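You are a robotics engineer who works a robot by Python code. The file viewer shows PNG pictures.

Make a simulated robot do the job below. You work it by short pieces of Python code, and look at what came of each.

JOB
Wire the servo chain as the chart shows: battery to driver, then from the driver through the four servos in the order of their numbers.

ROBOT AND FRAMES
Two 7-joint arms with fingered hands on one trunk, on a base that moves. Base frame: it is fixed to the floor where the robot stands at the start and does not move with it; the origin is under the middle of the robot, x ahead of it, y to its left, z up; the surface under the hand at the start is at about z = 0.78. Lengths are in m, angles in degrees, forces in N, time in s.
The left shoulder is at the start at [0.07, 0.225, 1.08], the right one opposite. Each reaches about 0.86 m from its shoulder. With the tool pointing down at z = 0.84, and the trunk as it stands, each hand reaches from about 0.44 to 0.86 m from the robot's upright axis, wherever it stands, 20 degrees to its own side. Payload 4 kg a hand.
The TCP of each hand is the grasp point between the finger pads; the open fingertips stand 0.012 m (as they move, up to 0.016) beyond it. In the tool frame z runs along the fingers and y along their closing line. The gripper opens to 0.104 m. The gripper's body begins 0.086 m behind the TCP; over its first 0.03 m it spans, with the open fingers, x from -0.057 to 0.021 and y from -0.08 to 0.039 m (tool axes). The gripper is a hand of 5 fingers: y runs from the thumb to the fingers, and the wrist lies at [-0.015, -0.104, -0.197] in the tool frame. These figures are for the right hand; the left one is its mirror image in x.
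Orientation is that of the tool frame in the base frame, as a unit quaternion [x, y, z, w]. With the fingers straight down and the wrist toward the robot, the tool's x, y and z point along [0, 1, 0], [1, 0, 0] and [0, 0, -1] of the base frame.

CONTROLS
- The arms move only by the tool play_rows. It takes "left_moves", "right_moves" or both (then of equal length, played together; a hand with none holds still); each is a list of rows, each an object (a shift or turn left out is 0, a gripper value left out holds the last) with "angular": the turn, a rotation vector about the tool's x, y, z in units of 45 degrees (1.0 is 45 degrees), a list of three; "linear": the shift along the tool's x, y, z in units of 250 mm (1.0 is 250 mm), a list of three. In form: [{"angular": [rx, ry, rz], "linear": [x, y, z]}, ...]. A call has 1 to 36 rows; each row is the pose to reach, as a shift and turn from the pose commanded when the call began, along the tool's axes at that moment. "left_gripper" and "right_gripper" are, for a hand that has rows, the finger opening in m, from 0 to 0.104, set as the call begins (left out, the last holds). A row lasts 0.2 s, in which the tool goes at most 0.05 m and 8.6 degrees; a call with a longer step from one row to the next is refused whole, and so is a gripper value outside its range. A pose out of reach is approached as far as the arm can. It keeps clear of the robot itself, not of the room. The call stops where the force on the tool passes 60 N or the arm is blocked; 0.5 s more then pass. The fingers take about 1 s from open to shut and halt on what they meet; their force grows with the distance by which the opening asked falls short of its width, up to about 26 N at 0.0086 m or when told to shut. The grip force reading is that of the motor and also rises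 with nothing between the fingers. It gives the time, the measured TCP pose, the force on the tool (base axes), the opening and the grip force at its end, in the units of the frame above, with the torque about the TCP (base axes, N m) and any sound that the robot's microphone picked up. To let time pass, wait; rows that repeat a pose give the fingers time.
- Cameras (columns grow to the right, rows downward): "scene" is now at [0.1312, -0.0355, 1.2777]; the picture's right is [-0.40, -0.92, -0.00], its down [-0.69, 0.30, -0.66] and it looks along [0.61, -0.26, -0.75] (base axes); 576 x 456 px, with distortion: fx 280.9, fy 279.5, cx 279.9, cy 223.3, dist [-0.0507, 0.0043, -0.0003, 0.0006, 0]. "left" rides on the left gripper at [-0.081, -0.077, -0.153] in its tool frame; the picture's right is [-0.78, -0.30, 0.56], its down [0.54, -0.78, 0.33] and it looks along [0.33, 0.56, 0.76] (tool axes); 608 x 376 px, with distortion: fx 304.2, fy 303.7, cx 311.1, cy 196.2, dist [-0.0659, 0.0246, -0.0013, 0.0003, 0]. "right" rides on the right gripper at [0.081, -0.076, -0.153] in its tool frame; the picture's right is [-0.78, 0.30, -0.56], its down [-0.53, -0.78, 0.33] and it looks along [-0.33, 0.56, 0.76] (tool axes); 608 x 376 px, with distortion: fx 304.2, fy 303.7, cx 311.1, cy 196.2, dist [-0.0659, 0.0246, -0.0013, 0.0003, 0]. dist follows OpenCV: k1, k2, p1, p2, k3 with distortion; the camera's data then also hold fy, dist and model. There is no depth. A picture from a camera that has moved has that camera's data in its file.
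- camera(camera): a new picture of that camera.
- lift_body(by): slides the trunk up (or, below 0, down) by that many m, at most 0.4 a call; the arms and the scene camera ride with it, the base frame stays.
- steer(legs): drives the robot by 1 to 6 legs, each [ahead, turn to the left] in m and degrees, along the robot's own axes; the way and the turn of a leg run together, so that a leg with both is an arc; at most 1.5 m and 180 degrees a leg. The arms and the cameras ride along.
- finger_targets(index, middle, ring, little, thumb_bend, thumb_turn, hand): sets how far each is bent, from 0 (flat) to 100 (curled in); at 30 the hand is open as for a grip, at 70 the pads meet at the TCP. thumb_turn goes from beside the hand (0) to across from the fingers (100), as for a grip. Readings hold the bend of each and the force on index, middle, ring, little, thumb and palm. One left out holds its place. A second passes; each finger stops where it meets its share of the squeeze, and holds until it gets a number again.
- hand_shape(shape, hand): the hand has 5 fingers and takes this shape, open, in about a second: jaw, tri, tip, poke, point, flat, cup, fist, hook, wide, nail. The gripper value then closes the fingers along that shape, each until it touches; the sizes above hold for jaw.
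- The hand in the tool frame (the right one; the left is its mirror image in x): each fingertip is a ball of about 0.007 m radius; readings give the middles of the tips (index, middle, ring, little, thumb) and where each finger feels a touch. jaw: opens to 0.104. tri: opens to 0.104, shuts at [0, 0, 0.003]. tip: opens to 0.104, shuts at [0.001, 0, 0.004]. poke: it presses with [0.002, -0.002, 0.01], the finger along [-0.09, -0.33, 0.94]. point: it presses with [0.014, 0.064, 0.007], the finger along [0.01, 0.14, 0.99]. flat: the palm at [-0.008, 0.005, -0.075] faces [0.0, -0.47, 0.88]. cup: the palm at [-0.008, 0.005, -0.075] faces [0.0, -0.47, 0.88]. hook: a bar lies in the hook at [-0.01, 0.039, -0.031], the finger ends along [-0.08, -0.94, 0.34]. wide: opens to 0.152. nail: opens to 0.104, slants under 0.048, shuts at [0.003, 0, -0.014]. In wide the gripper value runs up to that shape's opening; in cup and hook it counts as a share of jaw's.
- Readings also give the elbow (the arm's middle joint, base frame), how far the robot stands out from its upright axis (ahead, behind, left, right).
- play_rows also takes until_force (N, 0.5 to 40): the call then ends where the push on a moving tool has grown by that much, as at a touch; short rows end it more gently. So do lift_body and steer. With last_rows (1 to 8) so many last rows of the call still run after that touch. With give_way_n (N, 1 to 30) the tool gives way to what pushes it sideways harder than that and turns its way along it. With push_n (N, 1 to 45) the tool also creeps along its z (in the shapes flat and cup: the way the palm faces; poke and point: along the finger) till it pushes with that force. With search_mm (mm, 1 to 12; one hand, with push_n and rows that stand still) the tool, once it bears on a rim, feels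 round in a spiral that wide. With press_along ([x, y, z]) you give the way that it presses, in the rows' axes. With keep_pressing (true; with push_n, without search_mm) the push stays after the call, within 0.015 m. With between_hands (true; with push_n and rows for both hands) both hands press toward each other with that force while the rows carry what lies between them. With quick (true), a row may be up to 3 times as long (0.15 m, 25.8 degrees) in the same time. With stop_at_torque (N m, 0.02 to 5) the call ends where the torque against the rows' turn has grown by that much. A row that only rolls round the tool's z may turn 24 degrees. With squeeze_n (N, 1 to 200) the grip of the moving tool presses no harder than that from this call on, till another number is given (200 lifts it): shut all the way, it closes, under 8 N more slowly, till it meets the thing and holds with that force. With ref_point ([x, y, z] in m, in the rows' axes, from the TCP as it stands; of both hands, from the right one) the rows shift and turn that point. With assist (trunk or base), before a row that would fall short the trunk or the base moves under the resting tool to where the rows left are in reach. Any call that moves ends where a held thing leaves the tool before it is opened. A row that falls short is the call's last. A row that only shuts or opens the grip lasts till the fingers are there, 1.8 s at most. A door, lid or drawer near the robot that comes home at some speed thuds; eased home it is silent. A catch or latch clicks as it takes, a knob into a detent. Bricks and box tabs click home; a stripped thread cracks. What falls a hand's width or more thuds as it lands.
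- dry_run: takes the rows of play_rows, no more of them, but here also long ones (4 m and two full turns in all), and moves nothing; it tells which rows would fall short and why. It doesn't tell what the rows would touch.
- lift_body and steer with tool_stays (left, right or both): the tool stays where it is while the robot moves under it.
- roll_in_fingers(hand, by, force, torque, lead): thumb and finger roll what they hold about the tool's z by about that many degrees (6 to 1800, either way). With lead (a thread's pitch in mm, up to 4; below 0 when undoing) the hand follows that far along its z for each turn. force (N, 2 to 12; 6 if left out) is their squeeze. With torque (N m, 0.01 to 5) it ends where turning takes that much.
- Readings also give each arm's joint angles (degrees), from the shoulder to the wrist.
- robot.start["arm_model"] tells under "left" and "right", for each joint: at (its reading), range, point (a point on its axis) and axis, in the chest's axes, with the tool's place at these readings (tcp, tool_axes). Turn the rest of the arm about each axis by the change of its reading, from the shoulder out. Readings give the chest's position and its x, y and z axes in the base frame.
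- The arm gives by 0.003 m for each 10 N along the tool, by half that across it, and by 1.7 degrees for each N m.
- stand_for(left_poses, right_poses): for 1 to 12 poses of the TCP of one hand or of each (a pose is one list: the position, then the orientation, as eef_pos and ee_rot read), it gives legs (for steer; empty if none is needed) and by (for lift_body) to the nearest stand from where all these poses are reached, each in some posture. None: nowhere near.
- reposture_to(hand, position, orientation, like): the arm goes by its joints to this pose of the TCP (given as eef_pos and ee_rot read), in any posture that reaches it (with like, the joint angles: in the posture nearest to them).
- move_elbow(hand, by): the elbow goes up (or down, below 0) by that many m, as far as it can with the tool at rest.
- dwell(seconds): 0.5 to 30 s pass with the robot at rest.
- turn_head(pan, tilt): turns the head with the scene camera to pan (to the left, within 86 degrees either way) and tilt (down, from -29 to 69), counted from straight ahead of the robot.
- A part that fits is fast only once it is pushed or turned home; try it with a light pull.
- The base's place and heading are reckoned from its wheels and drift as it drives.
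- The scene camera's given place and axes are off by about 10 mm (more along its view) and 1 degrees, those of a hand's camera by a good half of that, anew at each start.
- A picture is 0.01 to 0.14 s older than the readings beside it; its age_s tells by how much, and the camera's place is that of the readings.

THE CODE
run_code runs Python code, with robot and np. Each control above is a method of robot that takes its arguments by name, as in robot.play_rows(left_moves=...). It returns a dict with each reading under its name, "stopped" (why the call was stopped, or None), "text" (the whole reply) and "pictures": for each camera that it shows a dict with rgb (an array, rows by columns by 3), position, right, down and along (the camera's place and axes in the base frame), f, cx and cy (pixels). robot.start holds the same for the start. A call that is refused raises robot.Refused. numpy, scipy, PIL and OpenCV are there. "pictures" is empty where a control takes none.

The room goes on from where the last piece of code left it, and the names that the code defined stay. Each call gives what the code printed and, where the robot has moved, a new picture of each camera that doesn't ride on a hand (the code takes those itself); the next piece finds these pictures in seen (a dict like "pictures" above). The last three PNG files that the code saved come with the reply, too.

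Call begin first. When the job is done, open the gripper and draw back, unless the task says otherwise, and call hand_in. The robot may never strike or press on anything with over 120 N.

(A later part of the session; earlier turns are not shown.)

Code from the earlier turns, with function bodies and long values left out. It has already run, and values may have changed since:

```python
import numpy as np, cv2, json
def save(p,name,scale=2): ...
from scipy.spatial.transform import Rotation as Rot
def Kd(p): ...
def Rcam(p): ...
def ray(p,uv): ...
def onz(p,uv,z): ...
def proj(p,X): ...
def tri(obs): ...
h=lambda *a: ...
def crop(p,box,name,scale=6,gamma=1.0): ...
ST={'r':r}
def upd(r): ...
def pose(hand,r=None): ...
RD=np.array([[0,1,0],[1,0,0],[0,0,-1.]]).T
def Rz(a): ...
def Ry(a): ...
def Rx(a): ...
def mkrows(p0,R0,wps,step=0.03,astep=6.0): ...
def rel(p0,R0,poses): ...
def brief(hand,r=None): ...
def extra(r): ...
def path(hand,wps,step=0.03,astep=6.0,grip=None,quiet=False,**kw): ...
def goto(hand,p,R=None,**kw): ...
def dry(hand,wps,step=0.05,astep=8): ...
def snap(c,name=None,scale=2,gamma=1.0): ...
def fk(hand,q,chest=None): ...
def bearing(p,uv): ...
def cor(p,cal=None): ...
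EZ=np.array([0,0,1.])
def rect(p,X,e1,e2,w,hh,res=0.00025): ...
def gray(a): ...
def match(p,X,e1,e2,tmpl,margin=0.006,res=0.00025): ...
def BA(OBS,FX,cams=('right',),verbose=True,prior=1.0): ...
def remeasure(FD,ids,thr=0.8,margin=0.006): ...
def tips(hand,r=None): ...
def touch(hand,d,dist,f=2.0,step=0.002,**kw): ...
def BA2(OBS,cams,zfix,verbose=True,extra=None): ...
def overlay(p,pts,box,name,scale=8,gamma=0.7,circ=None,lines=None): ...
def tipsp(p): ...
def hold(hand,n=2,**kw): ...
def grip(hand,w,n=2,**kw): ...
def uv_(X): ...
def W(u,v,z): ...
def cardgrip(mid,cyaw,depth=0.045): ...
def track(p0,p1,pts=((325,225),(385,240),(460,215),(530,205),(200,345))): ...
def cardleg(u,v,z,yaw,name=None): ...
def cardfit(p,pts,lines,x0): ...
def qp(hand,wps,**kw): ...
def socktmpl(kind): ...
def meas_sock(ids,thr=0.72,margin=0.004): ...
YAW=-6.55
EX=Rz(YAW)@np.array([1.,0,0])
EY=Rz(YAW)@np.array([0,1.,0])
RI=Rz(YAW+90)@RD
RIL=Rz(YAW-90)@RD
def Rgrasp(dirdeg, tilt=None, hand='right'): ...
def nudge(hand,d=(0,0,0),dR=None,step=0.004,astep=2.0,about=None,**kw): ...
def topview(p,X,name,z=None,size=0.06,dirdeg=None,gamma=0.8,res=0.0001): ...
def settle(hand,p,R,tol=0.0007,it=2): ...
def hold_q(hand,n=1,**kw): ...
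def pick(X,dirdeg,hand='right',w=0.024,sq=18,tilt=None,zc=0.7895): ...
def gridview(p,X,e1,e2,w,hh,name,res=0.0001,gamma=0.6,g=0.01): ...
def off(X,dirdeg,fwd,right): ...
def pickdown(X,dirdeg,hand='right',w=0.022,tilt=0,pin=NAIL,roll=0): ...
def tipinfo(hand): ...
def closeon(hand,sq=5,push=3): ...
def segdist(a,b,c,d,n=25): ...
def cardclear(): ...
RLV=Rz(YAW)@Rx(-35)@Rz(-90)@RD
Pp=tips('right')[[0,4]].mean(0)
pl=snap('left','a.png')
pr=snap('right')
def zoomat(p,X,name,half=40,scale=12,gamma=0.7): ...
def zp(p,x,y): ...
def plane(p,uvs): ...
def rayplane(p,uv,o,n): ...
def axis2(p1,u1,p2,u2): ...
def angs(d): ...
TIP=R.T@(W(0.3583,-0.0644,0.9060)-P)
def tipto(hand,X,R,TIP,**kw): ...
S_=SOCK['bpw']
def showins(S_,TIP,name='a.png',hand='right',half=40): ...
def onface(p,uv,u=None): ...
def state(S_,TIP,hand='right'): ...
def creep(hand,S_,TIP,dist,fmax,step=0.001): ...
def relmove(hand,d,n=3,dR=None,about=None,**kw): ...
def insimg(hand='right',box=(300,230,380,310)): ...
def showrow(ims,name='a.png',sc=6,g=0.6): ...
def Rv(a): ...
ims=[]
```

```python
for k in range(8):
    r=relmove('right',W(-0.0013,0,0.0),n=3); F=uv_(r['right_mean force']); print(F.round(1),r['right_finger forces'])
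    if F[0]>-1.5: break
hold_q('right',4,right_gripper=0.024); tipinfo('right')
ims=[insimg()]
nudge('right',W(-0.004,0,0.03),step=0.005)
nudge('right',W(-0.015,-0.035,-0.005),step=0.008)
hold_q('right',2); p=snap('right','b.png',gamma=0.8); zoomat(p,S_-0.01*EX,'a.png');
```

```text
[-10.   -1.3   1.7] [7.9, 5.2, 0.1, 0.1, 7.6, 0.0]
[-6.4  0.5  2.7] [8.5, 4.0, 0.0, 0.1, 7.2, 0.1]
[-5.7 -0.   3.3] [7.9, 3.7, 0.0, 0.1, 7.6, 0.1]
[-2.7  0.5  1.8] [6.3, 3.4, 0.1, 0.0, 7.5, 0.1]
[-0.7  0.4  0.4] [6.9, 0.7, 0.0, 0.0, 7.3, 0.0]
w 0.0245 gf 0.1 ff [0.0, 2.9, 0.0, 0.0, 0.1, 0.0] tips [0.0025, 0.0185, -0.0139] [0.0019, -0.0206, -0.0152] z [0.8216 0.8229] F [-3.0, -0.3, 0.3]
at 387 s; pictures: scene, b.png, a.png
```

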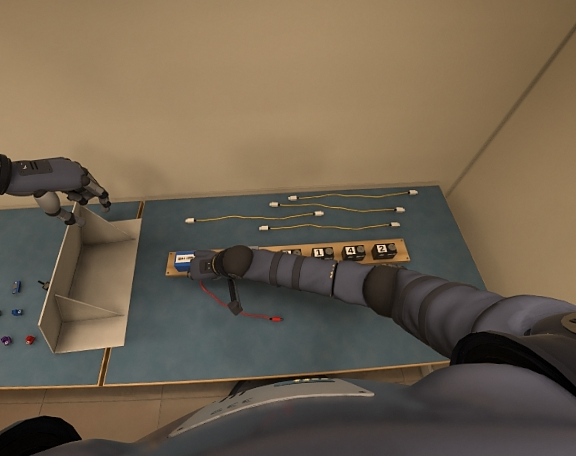

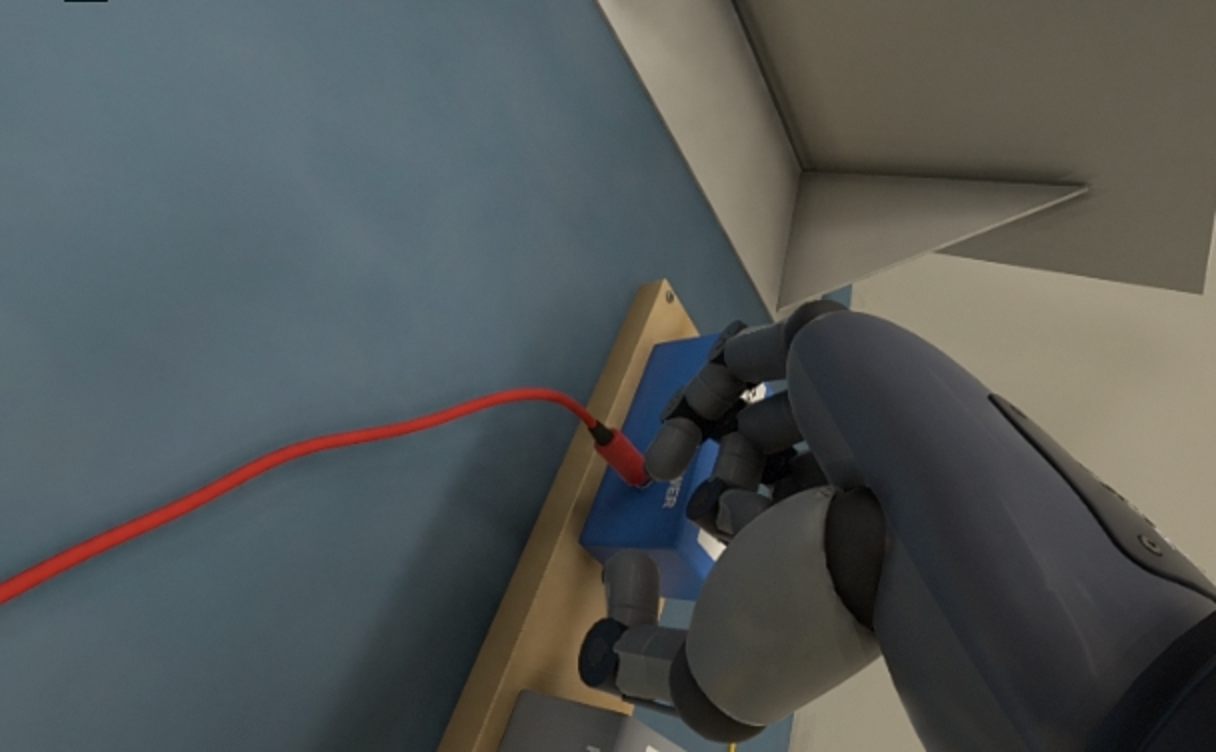

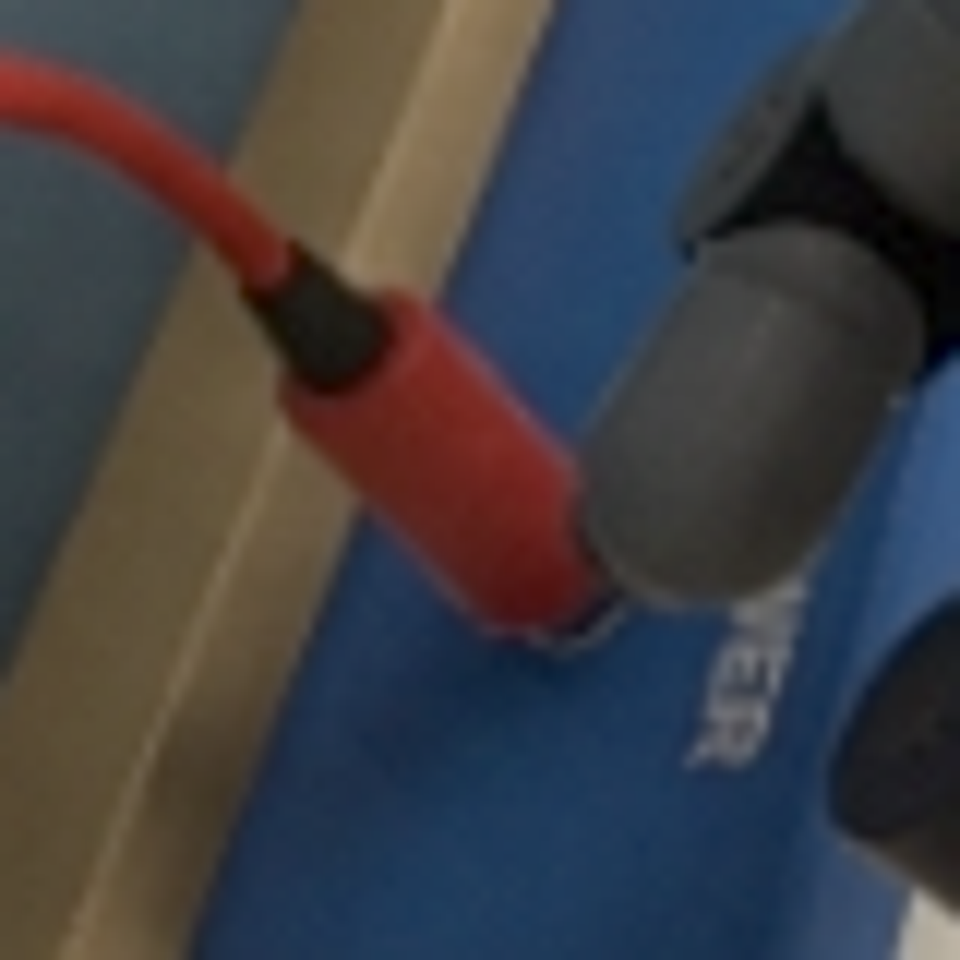

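```python
nudge('right',[0,0,0.05],step=0.02)
r=upd(robot.hand_shape(shape='tip',hand='right')); hold_q('right',3,right_gripper=0.024)
def gapview(S_,name='a.png',hand='right',dv=-0.02,size=(0.06,0.06)):
    R=Rz(YAW+40)@RD; cam=np.array(S_)+W(-0.004,dv,0)+np.array([0,0,0.20]); 
    P=cam-R@np.array([0.081,-0.076,-0.153])
    qp(hand,[(P,R)],step=0.02); hold_q(hand,2); p=snap(hand)
    return p,gridview(p,np.array(S_)-0.01*EX,-EY,-EX,*size,name,gamma=0.7)
qp('right',[(W(0.47,0.18,0.90),RI)])
p,_=gapview(S_,dv=-0.06); save(p,'b.png'); brief('right')
```

```text
>> right hand out of reach, approached as far as the arm can: row 9 (row 9: joint 5, 7 at its end (1 is at the shoulder); short by 0.011 m and 6.0 degrees) | right joints allow a turn about the tool's z of: [0.0, -40.0]
right t 394.7 pos [0.5767, 0.0854, 0.8694] rot [0.425, 0.905, 0.002, -0.004] F [-0.1, -0.1, -0.7] T [-0.02, 0.02, -0.01] w 0.0208 gf 0.1 ff [0.0, 0.0, 0.1, 0.1, 0.1, 0.0] q [31.0, -8.5, -36.2, 54.6, -163.6, 47.9, 172.8] elb [0.2533, -0.1669, 1.1139] chest 1.3838 stopped None

right t 395.1 pos [0.5765, 0.0857, 0.8695] rot [0.424, 0.906, 0.001, -0.002] F [-0.6, 0.1, -0.5] T [-0.01, 0.02, 0.0] w 0.0208 gf 0.0 ff [0.1, 0.0, 0.0, 0.0, 0.1, 0.0] q [30.9, -8.5, -36.2, 54.7, -163.7, 47.9, 172.8] elb [0.2533, -0.1669, 1.1139] chest 1.3838 stopped None
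at 395 s; pictures: scene, a.png, b.png
```

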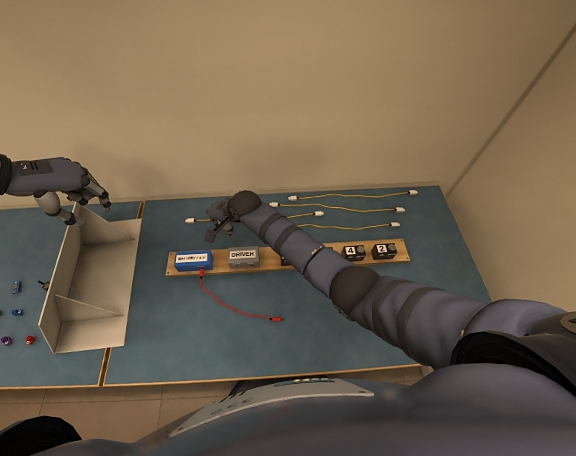

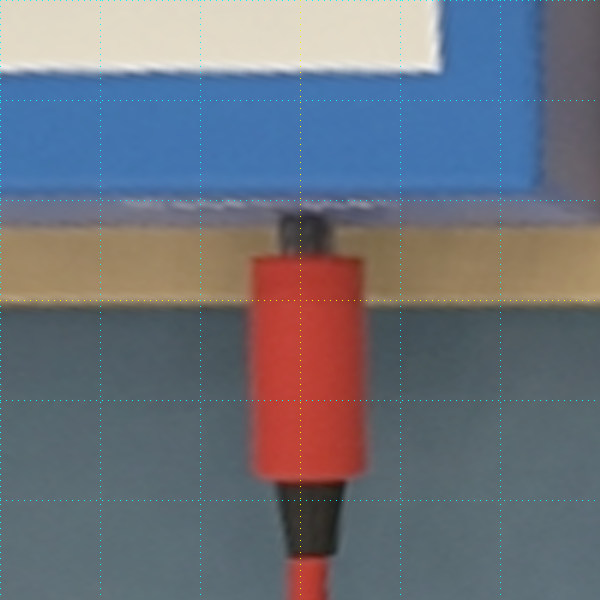

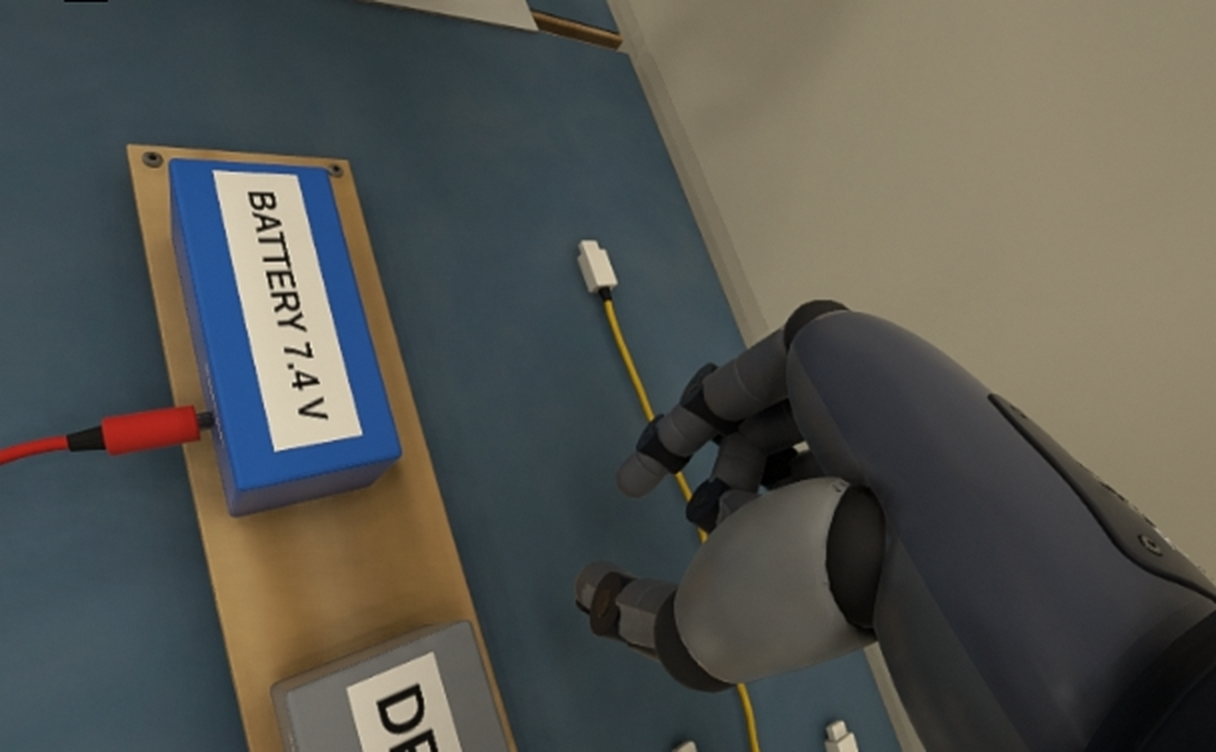

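```python
qp('right',[(W(0.45,-0.05,1.0),RI)])
def repost(hand,P,R,like):
    r=upd(robot.reposture_to(hand=hand,position=[float(x) for x in P],orientation=[float(x) for x in Rot.from_matrix(R).as_quat()],like=like)); brief(hand); return r
repost('right',W(0.45,-0.05,1.0),RI,[45,35,-70,90,75,-50,-45])
Rt=Rgrasp(YAW,10)
PIN=np.array([0.0005,-0.0005,0.003])
Xg=S_+W(-0.0205,-0.0007,0)
qp('right',[(Xg+[0,0,0.04]-Rt@PIN,Rt)],grip=0.024); settle('right',Xg+[0,0,0.04]-Rt@PIN,Rt)
qp('right',[(Xg-Rt@PIN,Rt)],step=0.004,until_force=2); settle('right',Xg-Rt@PIN,Rt); brief('right')
p=snap('right'); overlay(p,[Xg,S_]+list(tips('right')[[0,4]]),(260,215,360,315),'a.png',9,0.6);
```

```text
right t 402.1 pos [0.4411, -0.1011, 0.9999] rot [0.056, 0.998, 0.002, 0.001] F [0.0, 0.0, -0.5] T [-0.01, -0.01, -0.04] w 0.0206 gf 0.0 ff [0.0, 0.0, 0.1, 0.0, 0.0, 0.0] q [37.0, 42.3, -55.0, 105.8, 75.2, -63.2, -37.9] elb [0.2345, -0.4358, 1.1871] chest 1.3837 stopped None
right t 411.2 pos [0.468, 0.1686, 0.8224] rot [0.054, 0.995, -0.003, 0.085] F [-0.3, -0.2, -0.4] T [0.02, 0.01, -0.01] w 0.0206 gf 0.0 ff [0.0, 0.0, 0.0, 0.0, 0.0, 0.0] q [42.2, -4.8, -83.5, 51.2, 55.7, -31.8, -32.4] elb [0.2905, -0.1775, 1.1419] chest 1.3844 stopped None
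at 411 s; pictures: scene, a.png
```

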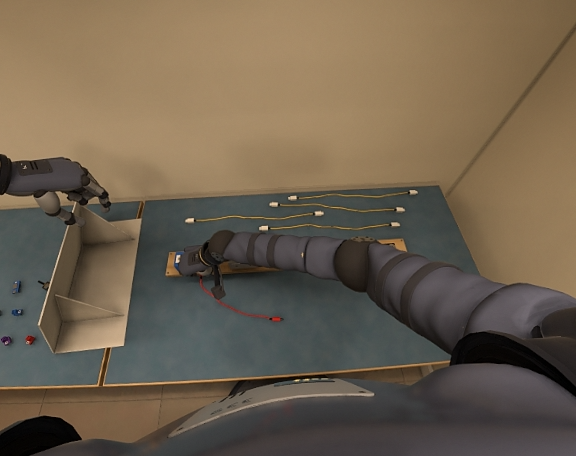

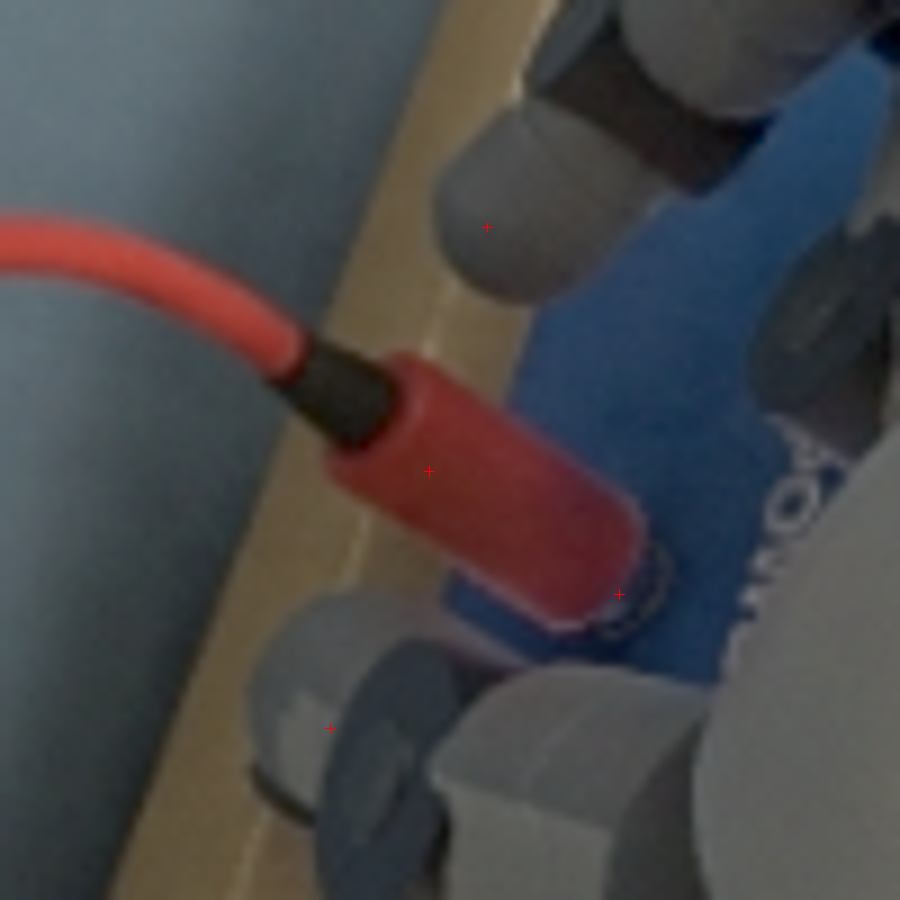

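```python
relmove('right',W(0,0.0006,-0.001),n=2)
hold_q('right',5,right_gripper=0.0,squeeze_n=16); tipinfo('right')
def pst(hand='right'):
    r=ST['r']; F=r.get(hand+'_mean force',r[hand+'_ft_force']); P,R=pose(hand)
    print('pinch',(uv_(P+R@PIN-S_)*1000).round(1),'F',uv_(F).round(1),'ff',r[hand+'_finger forces'],'w',r[hand+'_grip_width'])
    return uv_(F)
ims=[insimg(box=(280,225,360,305))]; pst()
for k in range(12):
    relmove('right',W(0.0012,0,0),n=3); F=pst()
    if k==5: ims.append(insimg(box=(280,225,360,305)))
    if F[0]<-13: break
ims.append(insimg(box=(280,225,360,305))); showrow(ims)
```

```text
w 0.0026 gf 16.6 ff [14.4, 0.0, 0.0, 0.0, 15.0, 0.0] tips [0.0021, 0.0069, 0.0039] [-0.0001, -0.0118, 0.0024] z [0.8185 0.8203] F [0.8, 0.6, 0.8]
pinch [-21.5  -0.3   0.4] F [ 0.1 -0.2  0.7] ff [14.4, 0.0, 0.0, 0.0, 15.0, 0.0] w 0.0026
pinch [-21.    0.1   0.6] F [-1.4 -0.6  1. ] ff [14.0, 0.1, 0.1, 0.0, 15.2, 0.1] w 0.0026
pinch [-20.2  -0.    0.1] F [-3.5  0.4  0.4] ff [14.8, 0.0, 0.1, 0.0, 14.7, 0.1] w 0.0026
pinch [-20.    0.2   0.1] F [-3.7 -0.1  0.5] ff [14.5, 0.0, 0.1, 0.0, 15.1, 0.1] w 0.0026
pinch [-19.8   0.3   0.2] F [-5.7 -0.3  0.8] ff [14.7, 0.1, 0.0, 0.0, 15.1, 0.1] w 0.003
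pinch [-19.1  -0.2  -0.6] F [-7.1 -0.2  0.5] ff [14.5, 0.0, 0.0, 0.0, 15.4, 0.1] w 0.003
pinch [-18.7   1.    1.3] F [-8.5 -0.6  0.6] ff [15.0, 0.1, 0.1, 0.1, 15.8, 0.1] w 0.003
pinch [-17.6   1.3   0.7] F [-10.    0.2   1.5] ff [15.8, 0.1, 0.1, 0.0, 16.3, 0.1] w 0.003
pinch [-17.6   1.4   0.6] F [-10.7   0.1   2.2] ff [15.3, 0.0, 0.0, 0.0, 16.3, 0.0] w 0.003
pinch [-17.3   1.4   0.5] F [-12.   -0.7   2.3] ff [15.1, 0.0, 0.0, 0.0, 16.8, 0.0] w 0.003
pinch [-17.1   1.2   1.2] F [-13.5  -1.    2.6] ff [14.6, 0.0, 0.2, 0.1, 16.4, 0.0] w 0.003
at 421 s; pictures: scene, a.png
```

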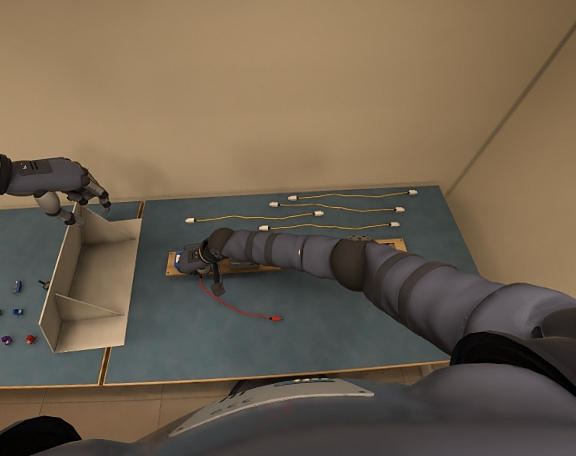

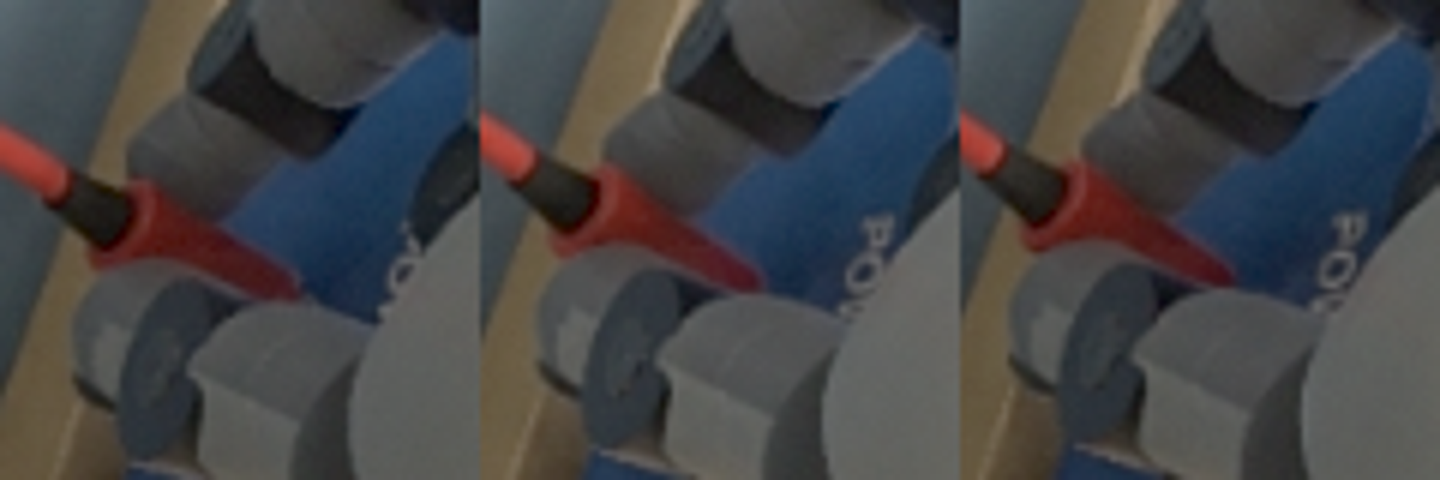

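```python
relmove('right',W(0,-0.0005,-0.0005),n=4,squeeze_n=24); pst(); tipinfo('right')
ims=[insimg(box=(280,225,360,305))]
for k in range(8):
    r=relmove('right',W(0.0012,0,0),n=3); F=pst()
    if k==3: ims.append(insimg(box=(280,225,360,305)))
    if F[0]<-20 or r['right_finger forces'][0]<5: break
ims.append(insimg(box=(280,225,360,305))); showrow(ims)
```

```text
pinch [-17.2   1.4   1.3] F [-13.9  -1.1   2.5] ff [21.0, 0.1, 0.0, 0.0, 23.4, 0.0] w 0.002
w 0.002 gf 23.7 ff [21.0, 0.1, 0.0, 0.0, 23.4, 0.0] tips [0.0019, 0.0063, 0.0034] [0.0028, -0.0109, 0.0031] z [0.8199 0.82  ] F [-13.8, -0.3, 2.0]
pinch [-17.1   1.4   1.4] F [-14.9  -0.3   2.5] ff [21.5, 0.0, 0.1, 0.0, 23.4, 0.0] w 0.0019
pinch [-16.6   1.6   1.6] F [-16.3  -1.5   2.7] ff [21.5, 0.1, 0.1, 0.0, 24.5, 0.1] w 0.0019
pinch [-15.5   1.6   0.3] F [-16.9  -1.2   3.2] ff [22.2, 0.0, 0.1, 0.0, 24.8, 0.0] w 0.0019
['heard: snap']
pinch [-13.7   1.6   0.7] F [-15.1  -2.2   4.4] ff [22.3, 0.0, 0.0, 0.0, 26.2, 0.1] w 0.0019
pinch [-12.3   2.1   1.6] F [-16.2  -2.1   4.2] ff [22.0, 0.0, 0.0, 0.0, 25.2, 0.1] w 0.002
pinch [-11.    2.    1.8] F [-16.3  -1.    4.7] ff [23.2, 0.1, 0.0, 0.0, 25.2, 0.0] w 0.0019
pinch [-9.5  3.4  2.9] F [-15.8  -1.4   5.8] ff [22.2, 0.0, 0.0, 0.0, 23.8, 0.1] w 0.0023
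pinch [-5.2  1.7  3.3] F [-15.   -0.2   6.2] ff [9.7, 0.0, 0.0, 0.0, 7.8, 0.0] w 0.0044
at 428 s; pictures: scene, a.png
```

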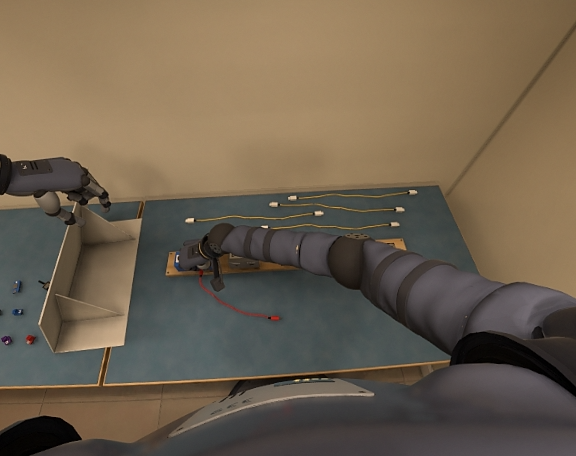

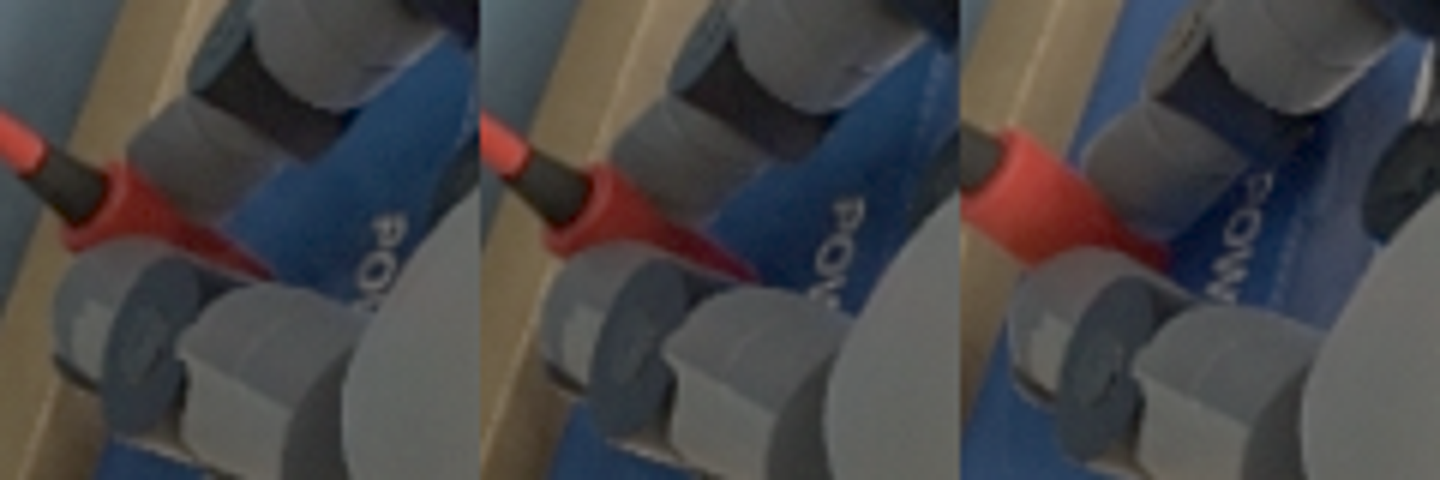

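```python
relmove('right',W(-0.005,0,0),n=2); pst()
relmove('right',W(-0.006,0,0),n=3,right_gripper=0.024); pst()
nudge('right',W(-0.006,0,0.05),step=0.008)
p,_=gapview(S_,dv=-0.06); save(p,'b.png'); brief('right')
```

```text
pinch [-6.7  1.   4.4] F [-5.  -0.7  5.8] ff [6.7, 0.0, 0.0, 0.0, 7.8, 0.1] w 0.0031
pinch [-9.8 -0.7  0.1] F [0.5 0.2 1.9] ff [0.1, 0.0, 0.1, 0.1, 0.0, 0.1] w 0.021
right t 434.3 pos [0.5882, 0.0807, 0.863] rot [0.474, 0.881, 0.0, -0.002] F [-0.2, 0.0, -0.3] T [-0.01, -0.02, 0.02] w 0.0228 gf 0.1 ff [0.0, 0.0, 0.0, 0.0, 0.0, 0.0] q [43.0, -0.6, -66.1, 51.8, 26.6, -41.4, 21.8] elb [0.3002, -0.2015, 1.1472] chest 1.3842 stopped None
at 434 s; pictures: scene, a.png, b.png
```

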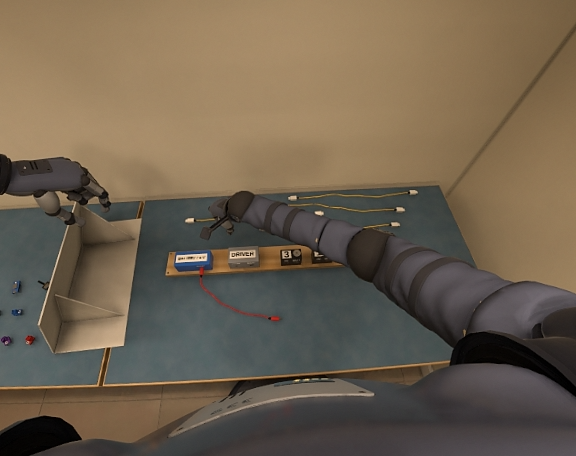

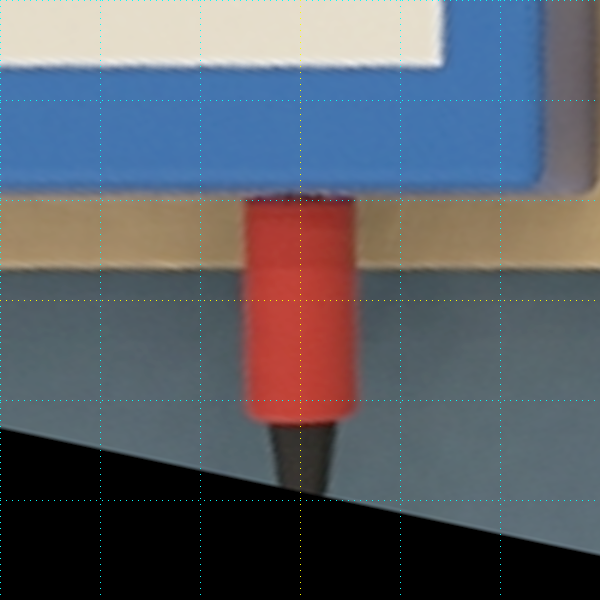

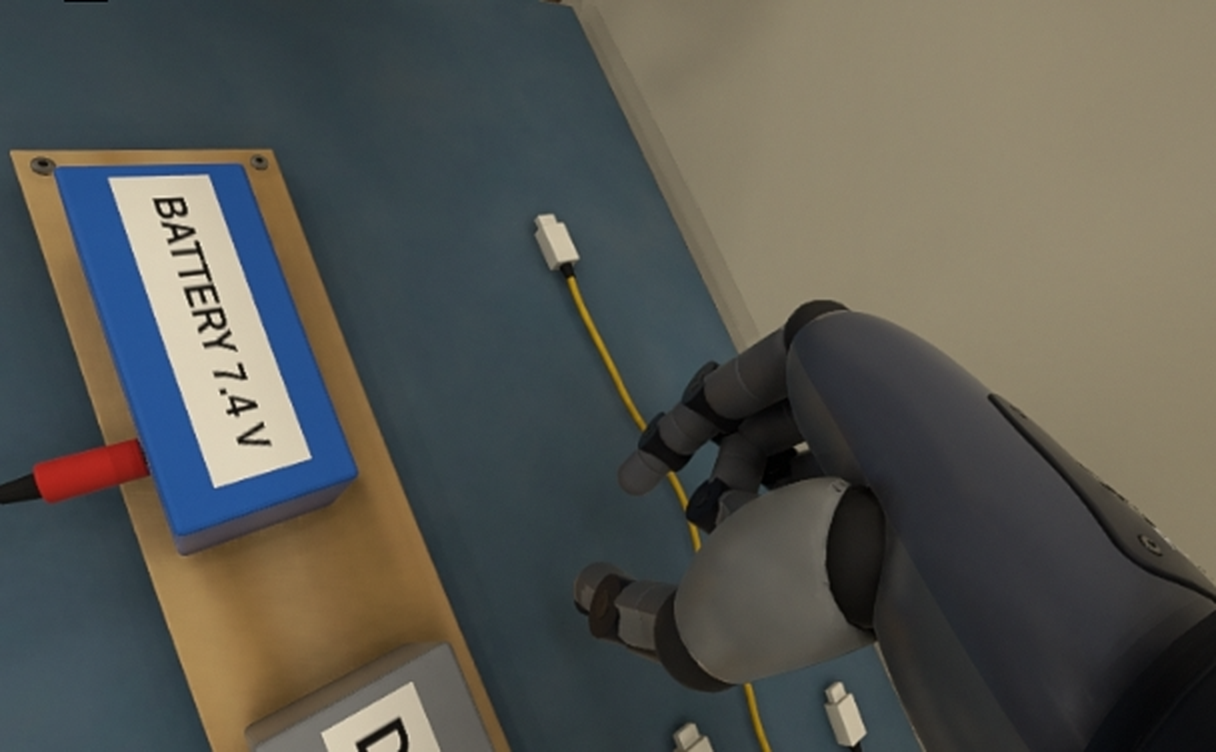

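```python
s=snap('scene'); X=onz(s,(277,319),0.775); print(uv_(X))
r=upd(robot.hand_shape(shape='nail',hand='right')) if False else None
qp('right',[(W(0.45,0.05,0.93),Rz(YAW+20)@RD),(W(X@EX,X@EY,0.86),Rgrasp(-100,15))])
r=upd(robot.hand_shape(shape='nail',hand='right')); hold_q('right',3,right_gripper=0.04)
p=snap('right','a.png'); X[2]=0.7875
topview(p,X,'b.png',dirdeg=-100,size=0.09); brief('right')
```

```text
[ 0.309  -0.0013  0.775 ]
right t 439.9 pos [0.3031, -0.0369, 0.8632] rot [0.76, 0.637, -0.1, 0.082] F [-0.4, 0.0, 1.0] T [0.05, -0.02, -0.04] w 0.0411 gf 0.1 ff [0.0, 0.1, 0.0, 0.1, 0.1, 0.0] q [7.4, 12.9, -73.2, 103.1, -28.2, -100.3, 74.3] elb [0.1183, -0.2805, 1.0617] chest 1.3837 stopped None
at 440 s; pictures: scene, a.png, b.png
```

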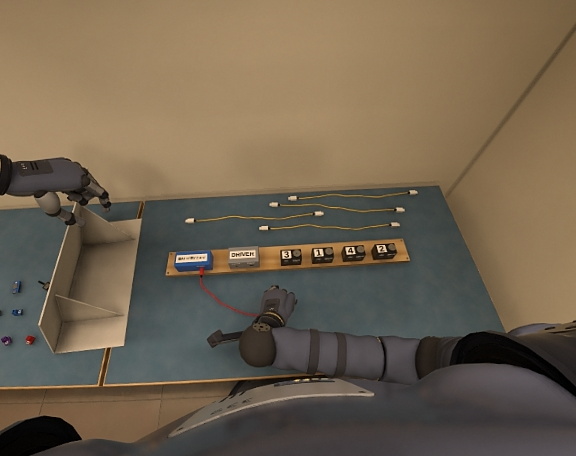

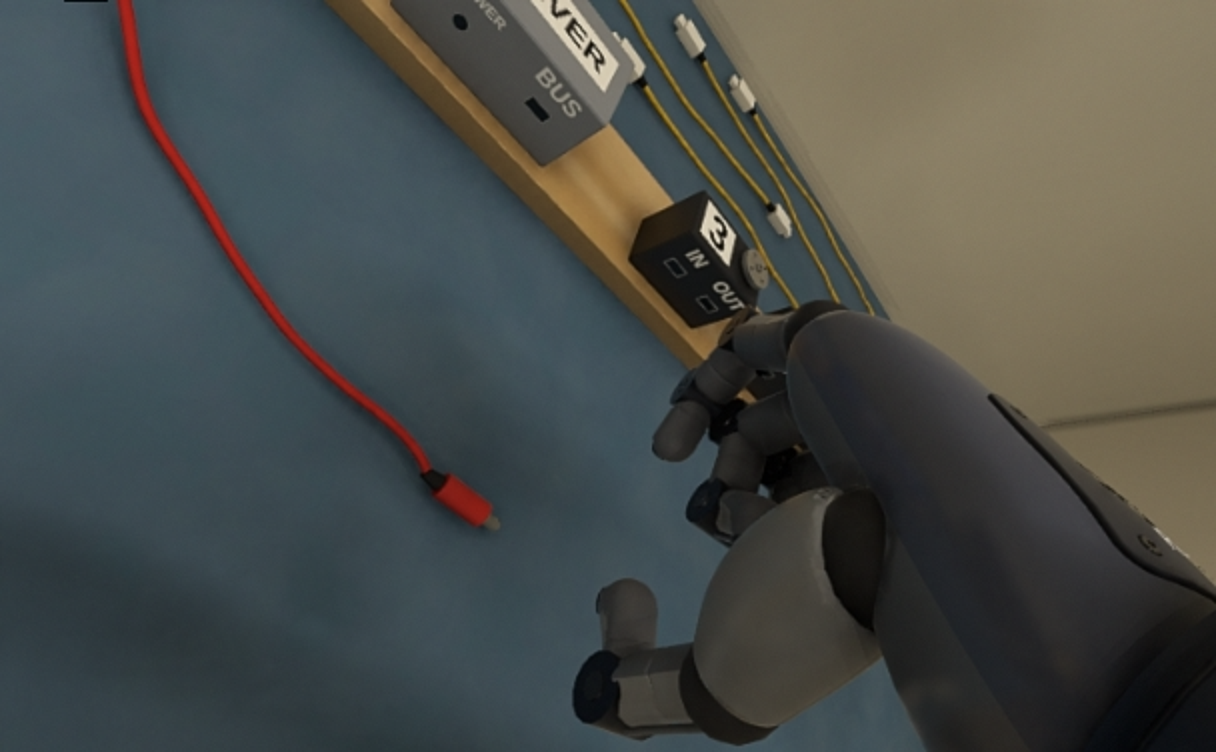

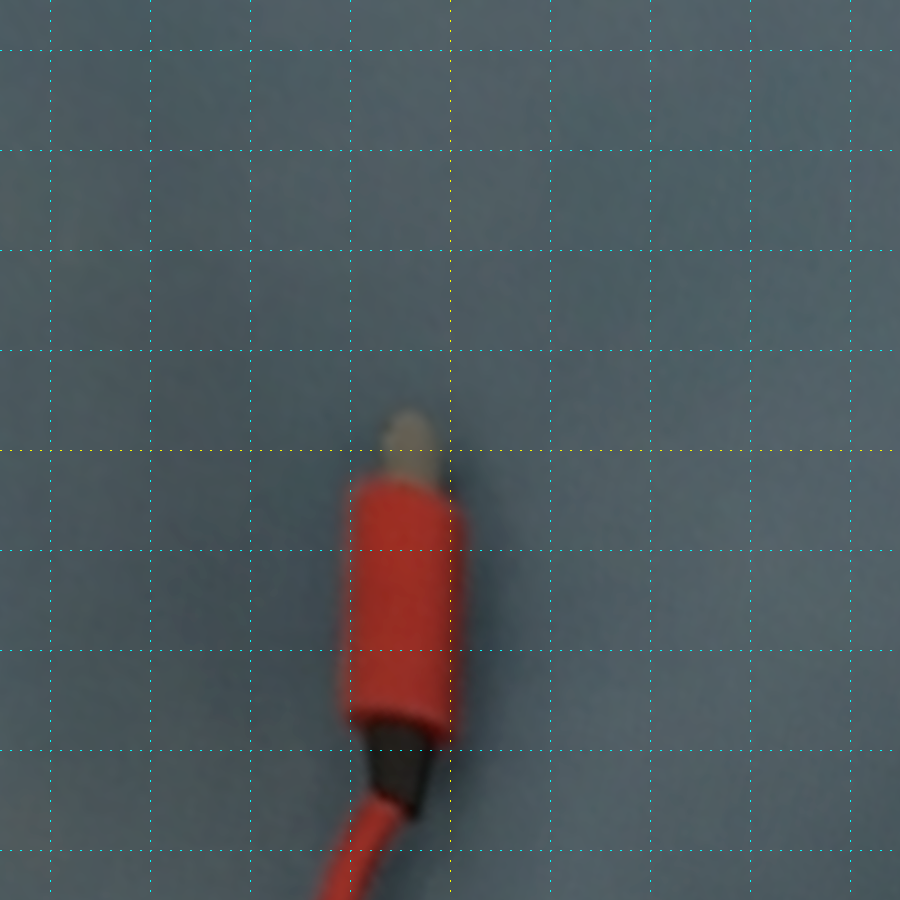

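```python
Xp=off(X,-100,-0.022,-0.0048)
pickdown(Xp,-101.5,tilt=20); closeon('right')
ims=[insimg(box=(290,225,370,305))]
hold_q('right',4,right_gripper=0.0,squeeze_n=12); tipinfo('right')
nudge('right',[0,0,0.016],step=0.008); hold_q('right',4,right_gripper=0.0,squeeze_n=20); tipinfo('right')
ims.append(insimg(box=(290,225,370,305)))
r=upd(robot.finger_targets(hand='right',middle=100,ring=100,little=100)); tipinfo('right')
ims.append(insimg(box=(290,225,370,305))); showrow(ims)
```

```text
touch at [[0.33323460809791605, -0.02064821799034524, 0.7871602736382606], [0.2976787313171567, -0.013364286585963583, 0.789749476150179]] [1.1, 0.1, 0.1, 0.0, 0.0, 0.1] True
w 0.0222 gf 0.1 ff [1.8, 0.0, 0.1, 0.1, 0.3, 0.0] tips [0.0029, 0.0178, -0.0132] [0.0019, -0.0185, -0.0155] z [0.7869 0.7894] F [1.1, 0.7, 2.4]
w 0.008 gf 4.2 ff [4.3, 0.0, 0.1, 0.0, 2.7, 0.1] tips [0.0039, 0.0095, -0.0142] [0.0027, -0.0123, -0.0166] z [0.7872 0.7899] F [0.6, -0.7, 2.0]
w 0.0061 gf 12.1 ff [12.5, 0.0, 0.0, 0.0, 10.3, 0.0] tips [0.0037, 0.0087, -0.0138] [0.0021, -0.0118, -0.0152] z [0.7878 0.7897] F [1.3, 0.1, 2.6]
w 0.0057 gf 8.7 ff [7.7, 0.1, 0.1, 0.0, 7.6, 0.1] tips [0.0042, 0.0096, -0.0141] [0.0035, -0.0124, -0.015] z [0.8023 0.8034] F [0.1, 1.0, 0.4]
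w 0.0057 gf 7.4 ff [7.5, 0.1, 0.0, 0.0, 7.6, 0.0] tips [0.0042, 0.0096, -0.0141] [0.0035, -0.0124, -0.015] z [0.8023 0.8034] F [0.6, 0.8, 0.0]
at 453 s; pictures: scene, a.png
```

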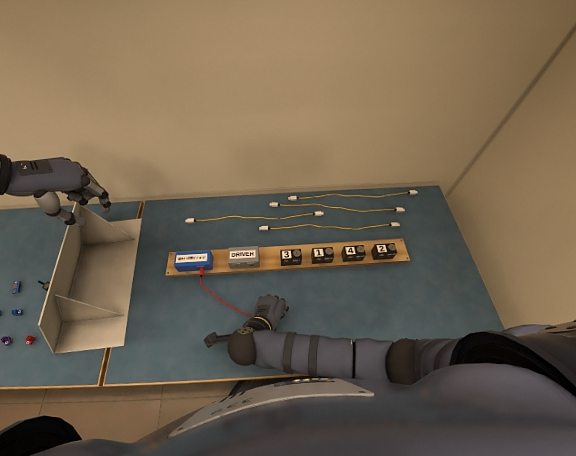

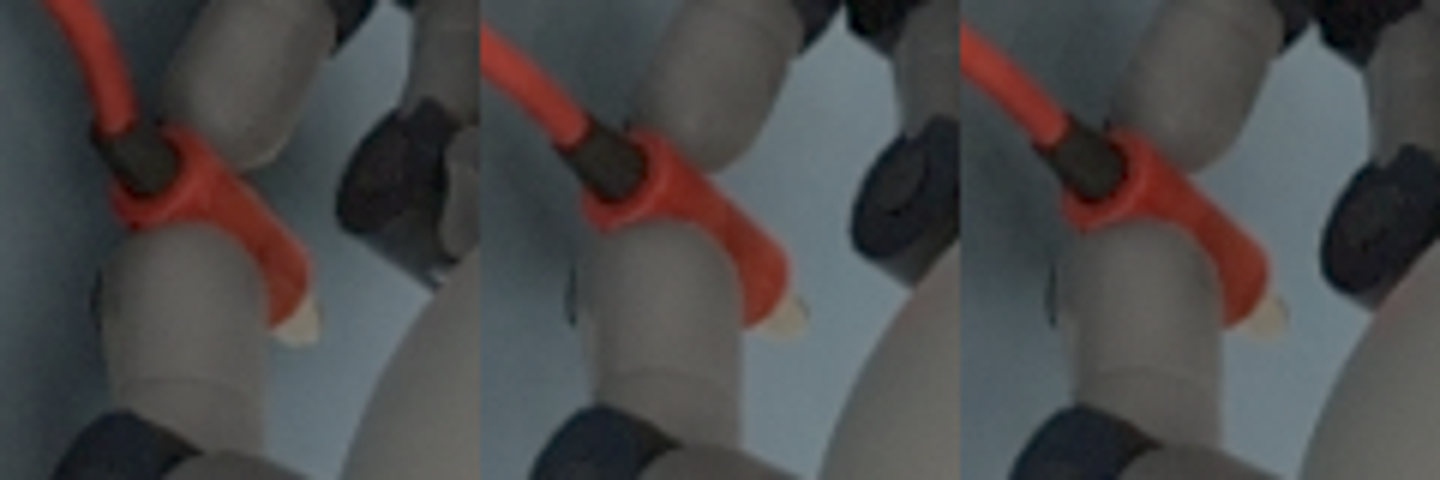

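```python
qp('right',[(W(0.34,0.03,0.84),Rgrasp(-60,20)),(W(0.36,0.03,0.875),Rgrasp(YAW,20))],step=0.012,astep=4); tipinfo('right')
def stereo(dl=(0.13,0.06,-0.008),fwd=0.008):
    global pl,pr,Pp
    Pp=tips('right')[[0,4]].mean(0); v=max(Pp@EY+0.18,0.0)
    qp('left',[(W(0.47,v,1.05),RIL)]); c1=cardclear()
    qp('left',[(Pp+W(*dl),RLV)]); print('card clear',c1,cardclear()); hold_q('left',2)
    pl=snap('left'); pr=snap('right')
    zoomat(pl,Pp+fwd*EX,'a.png'); zoomat(pr,Pp+fwd*EX,'b.png')
    gridview(pl,Pp+0.01*EX,EX,-EZ,0.10,0.06,'c.png')
def leftaway():
    P,R=pose('left'); qp('left',[(W(0.47,P@EY+0.05,1.02),RIL),(W(0.42,0.33,1.18),Rz(-60)@RD)])
stereo()
```

```text
w 0.0056 gf 6.4 ff [7.2, 0.1, 0.1, 0.0, 7.0, 0.0] tips [0.0042, 0.0096, -0.0141] [0.0035, -0.0124, -0.015] z [0.8869 0.888 ] F [0.4, 0.2, 0.1]
card clear 0.172 0.101
at 464 s; pictures: scene, a.png, b.png, c.png
```

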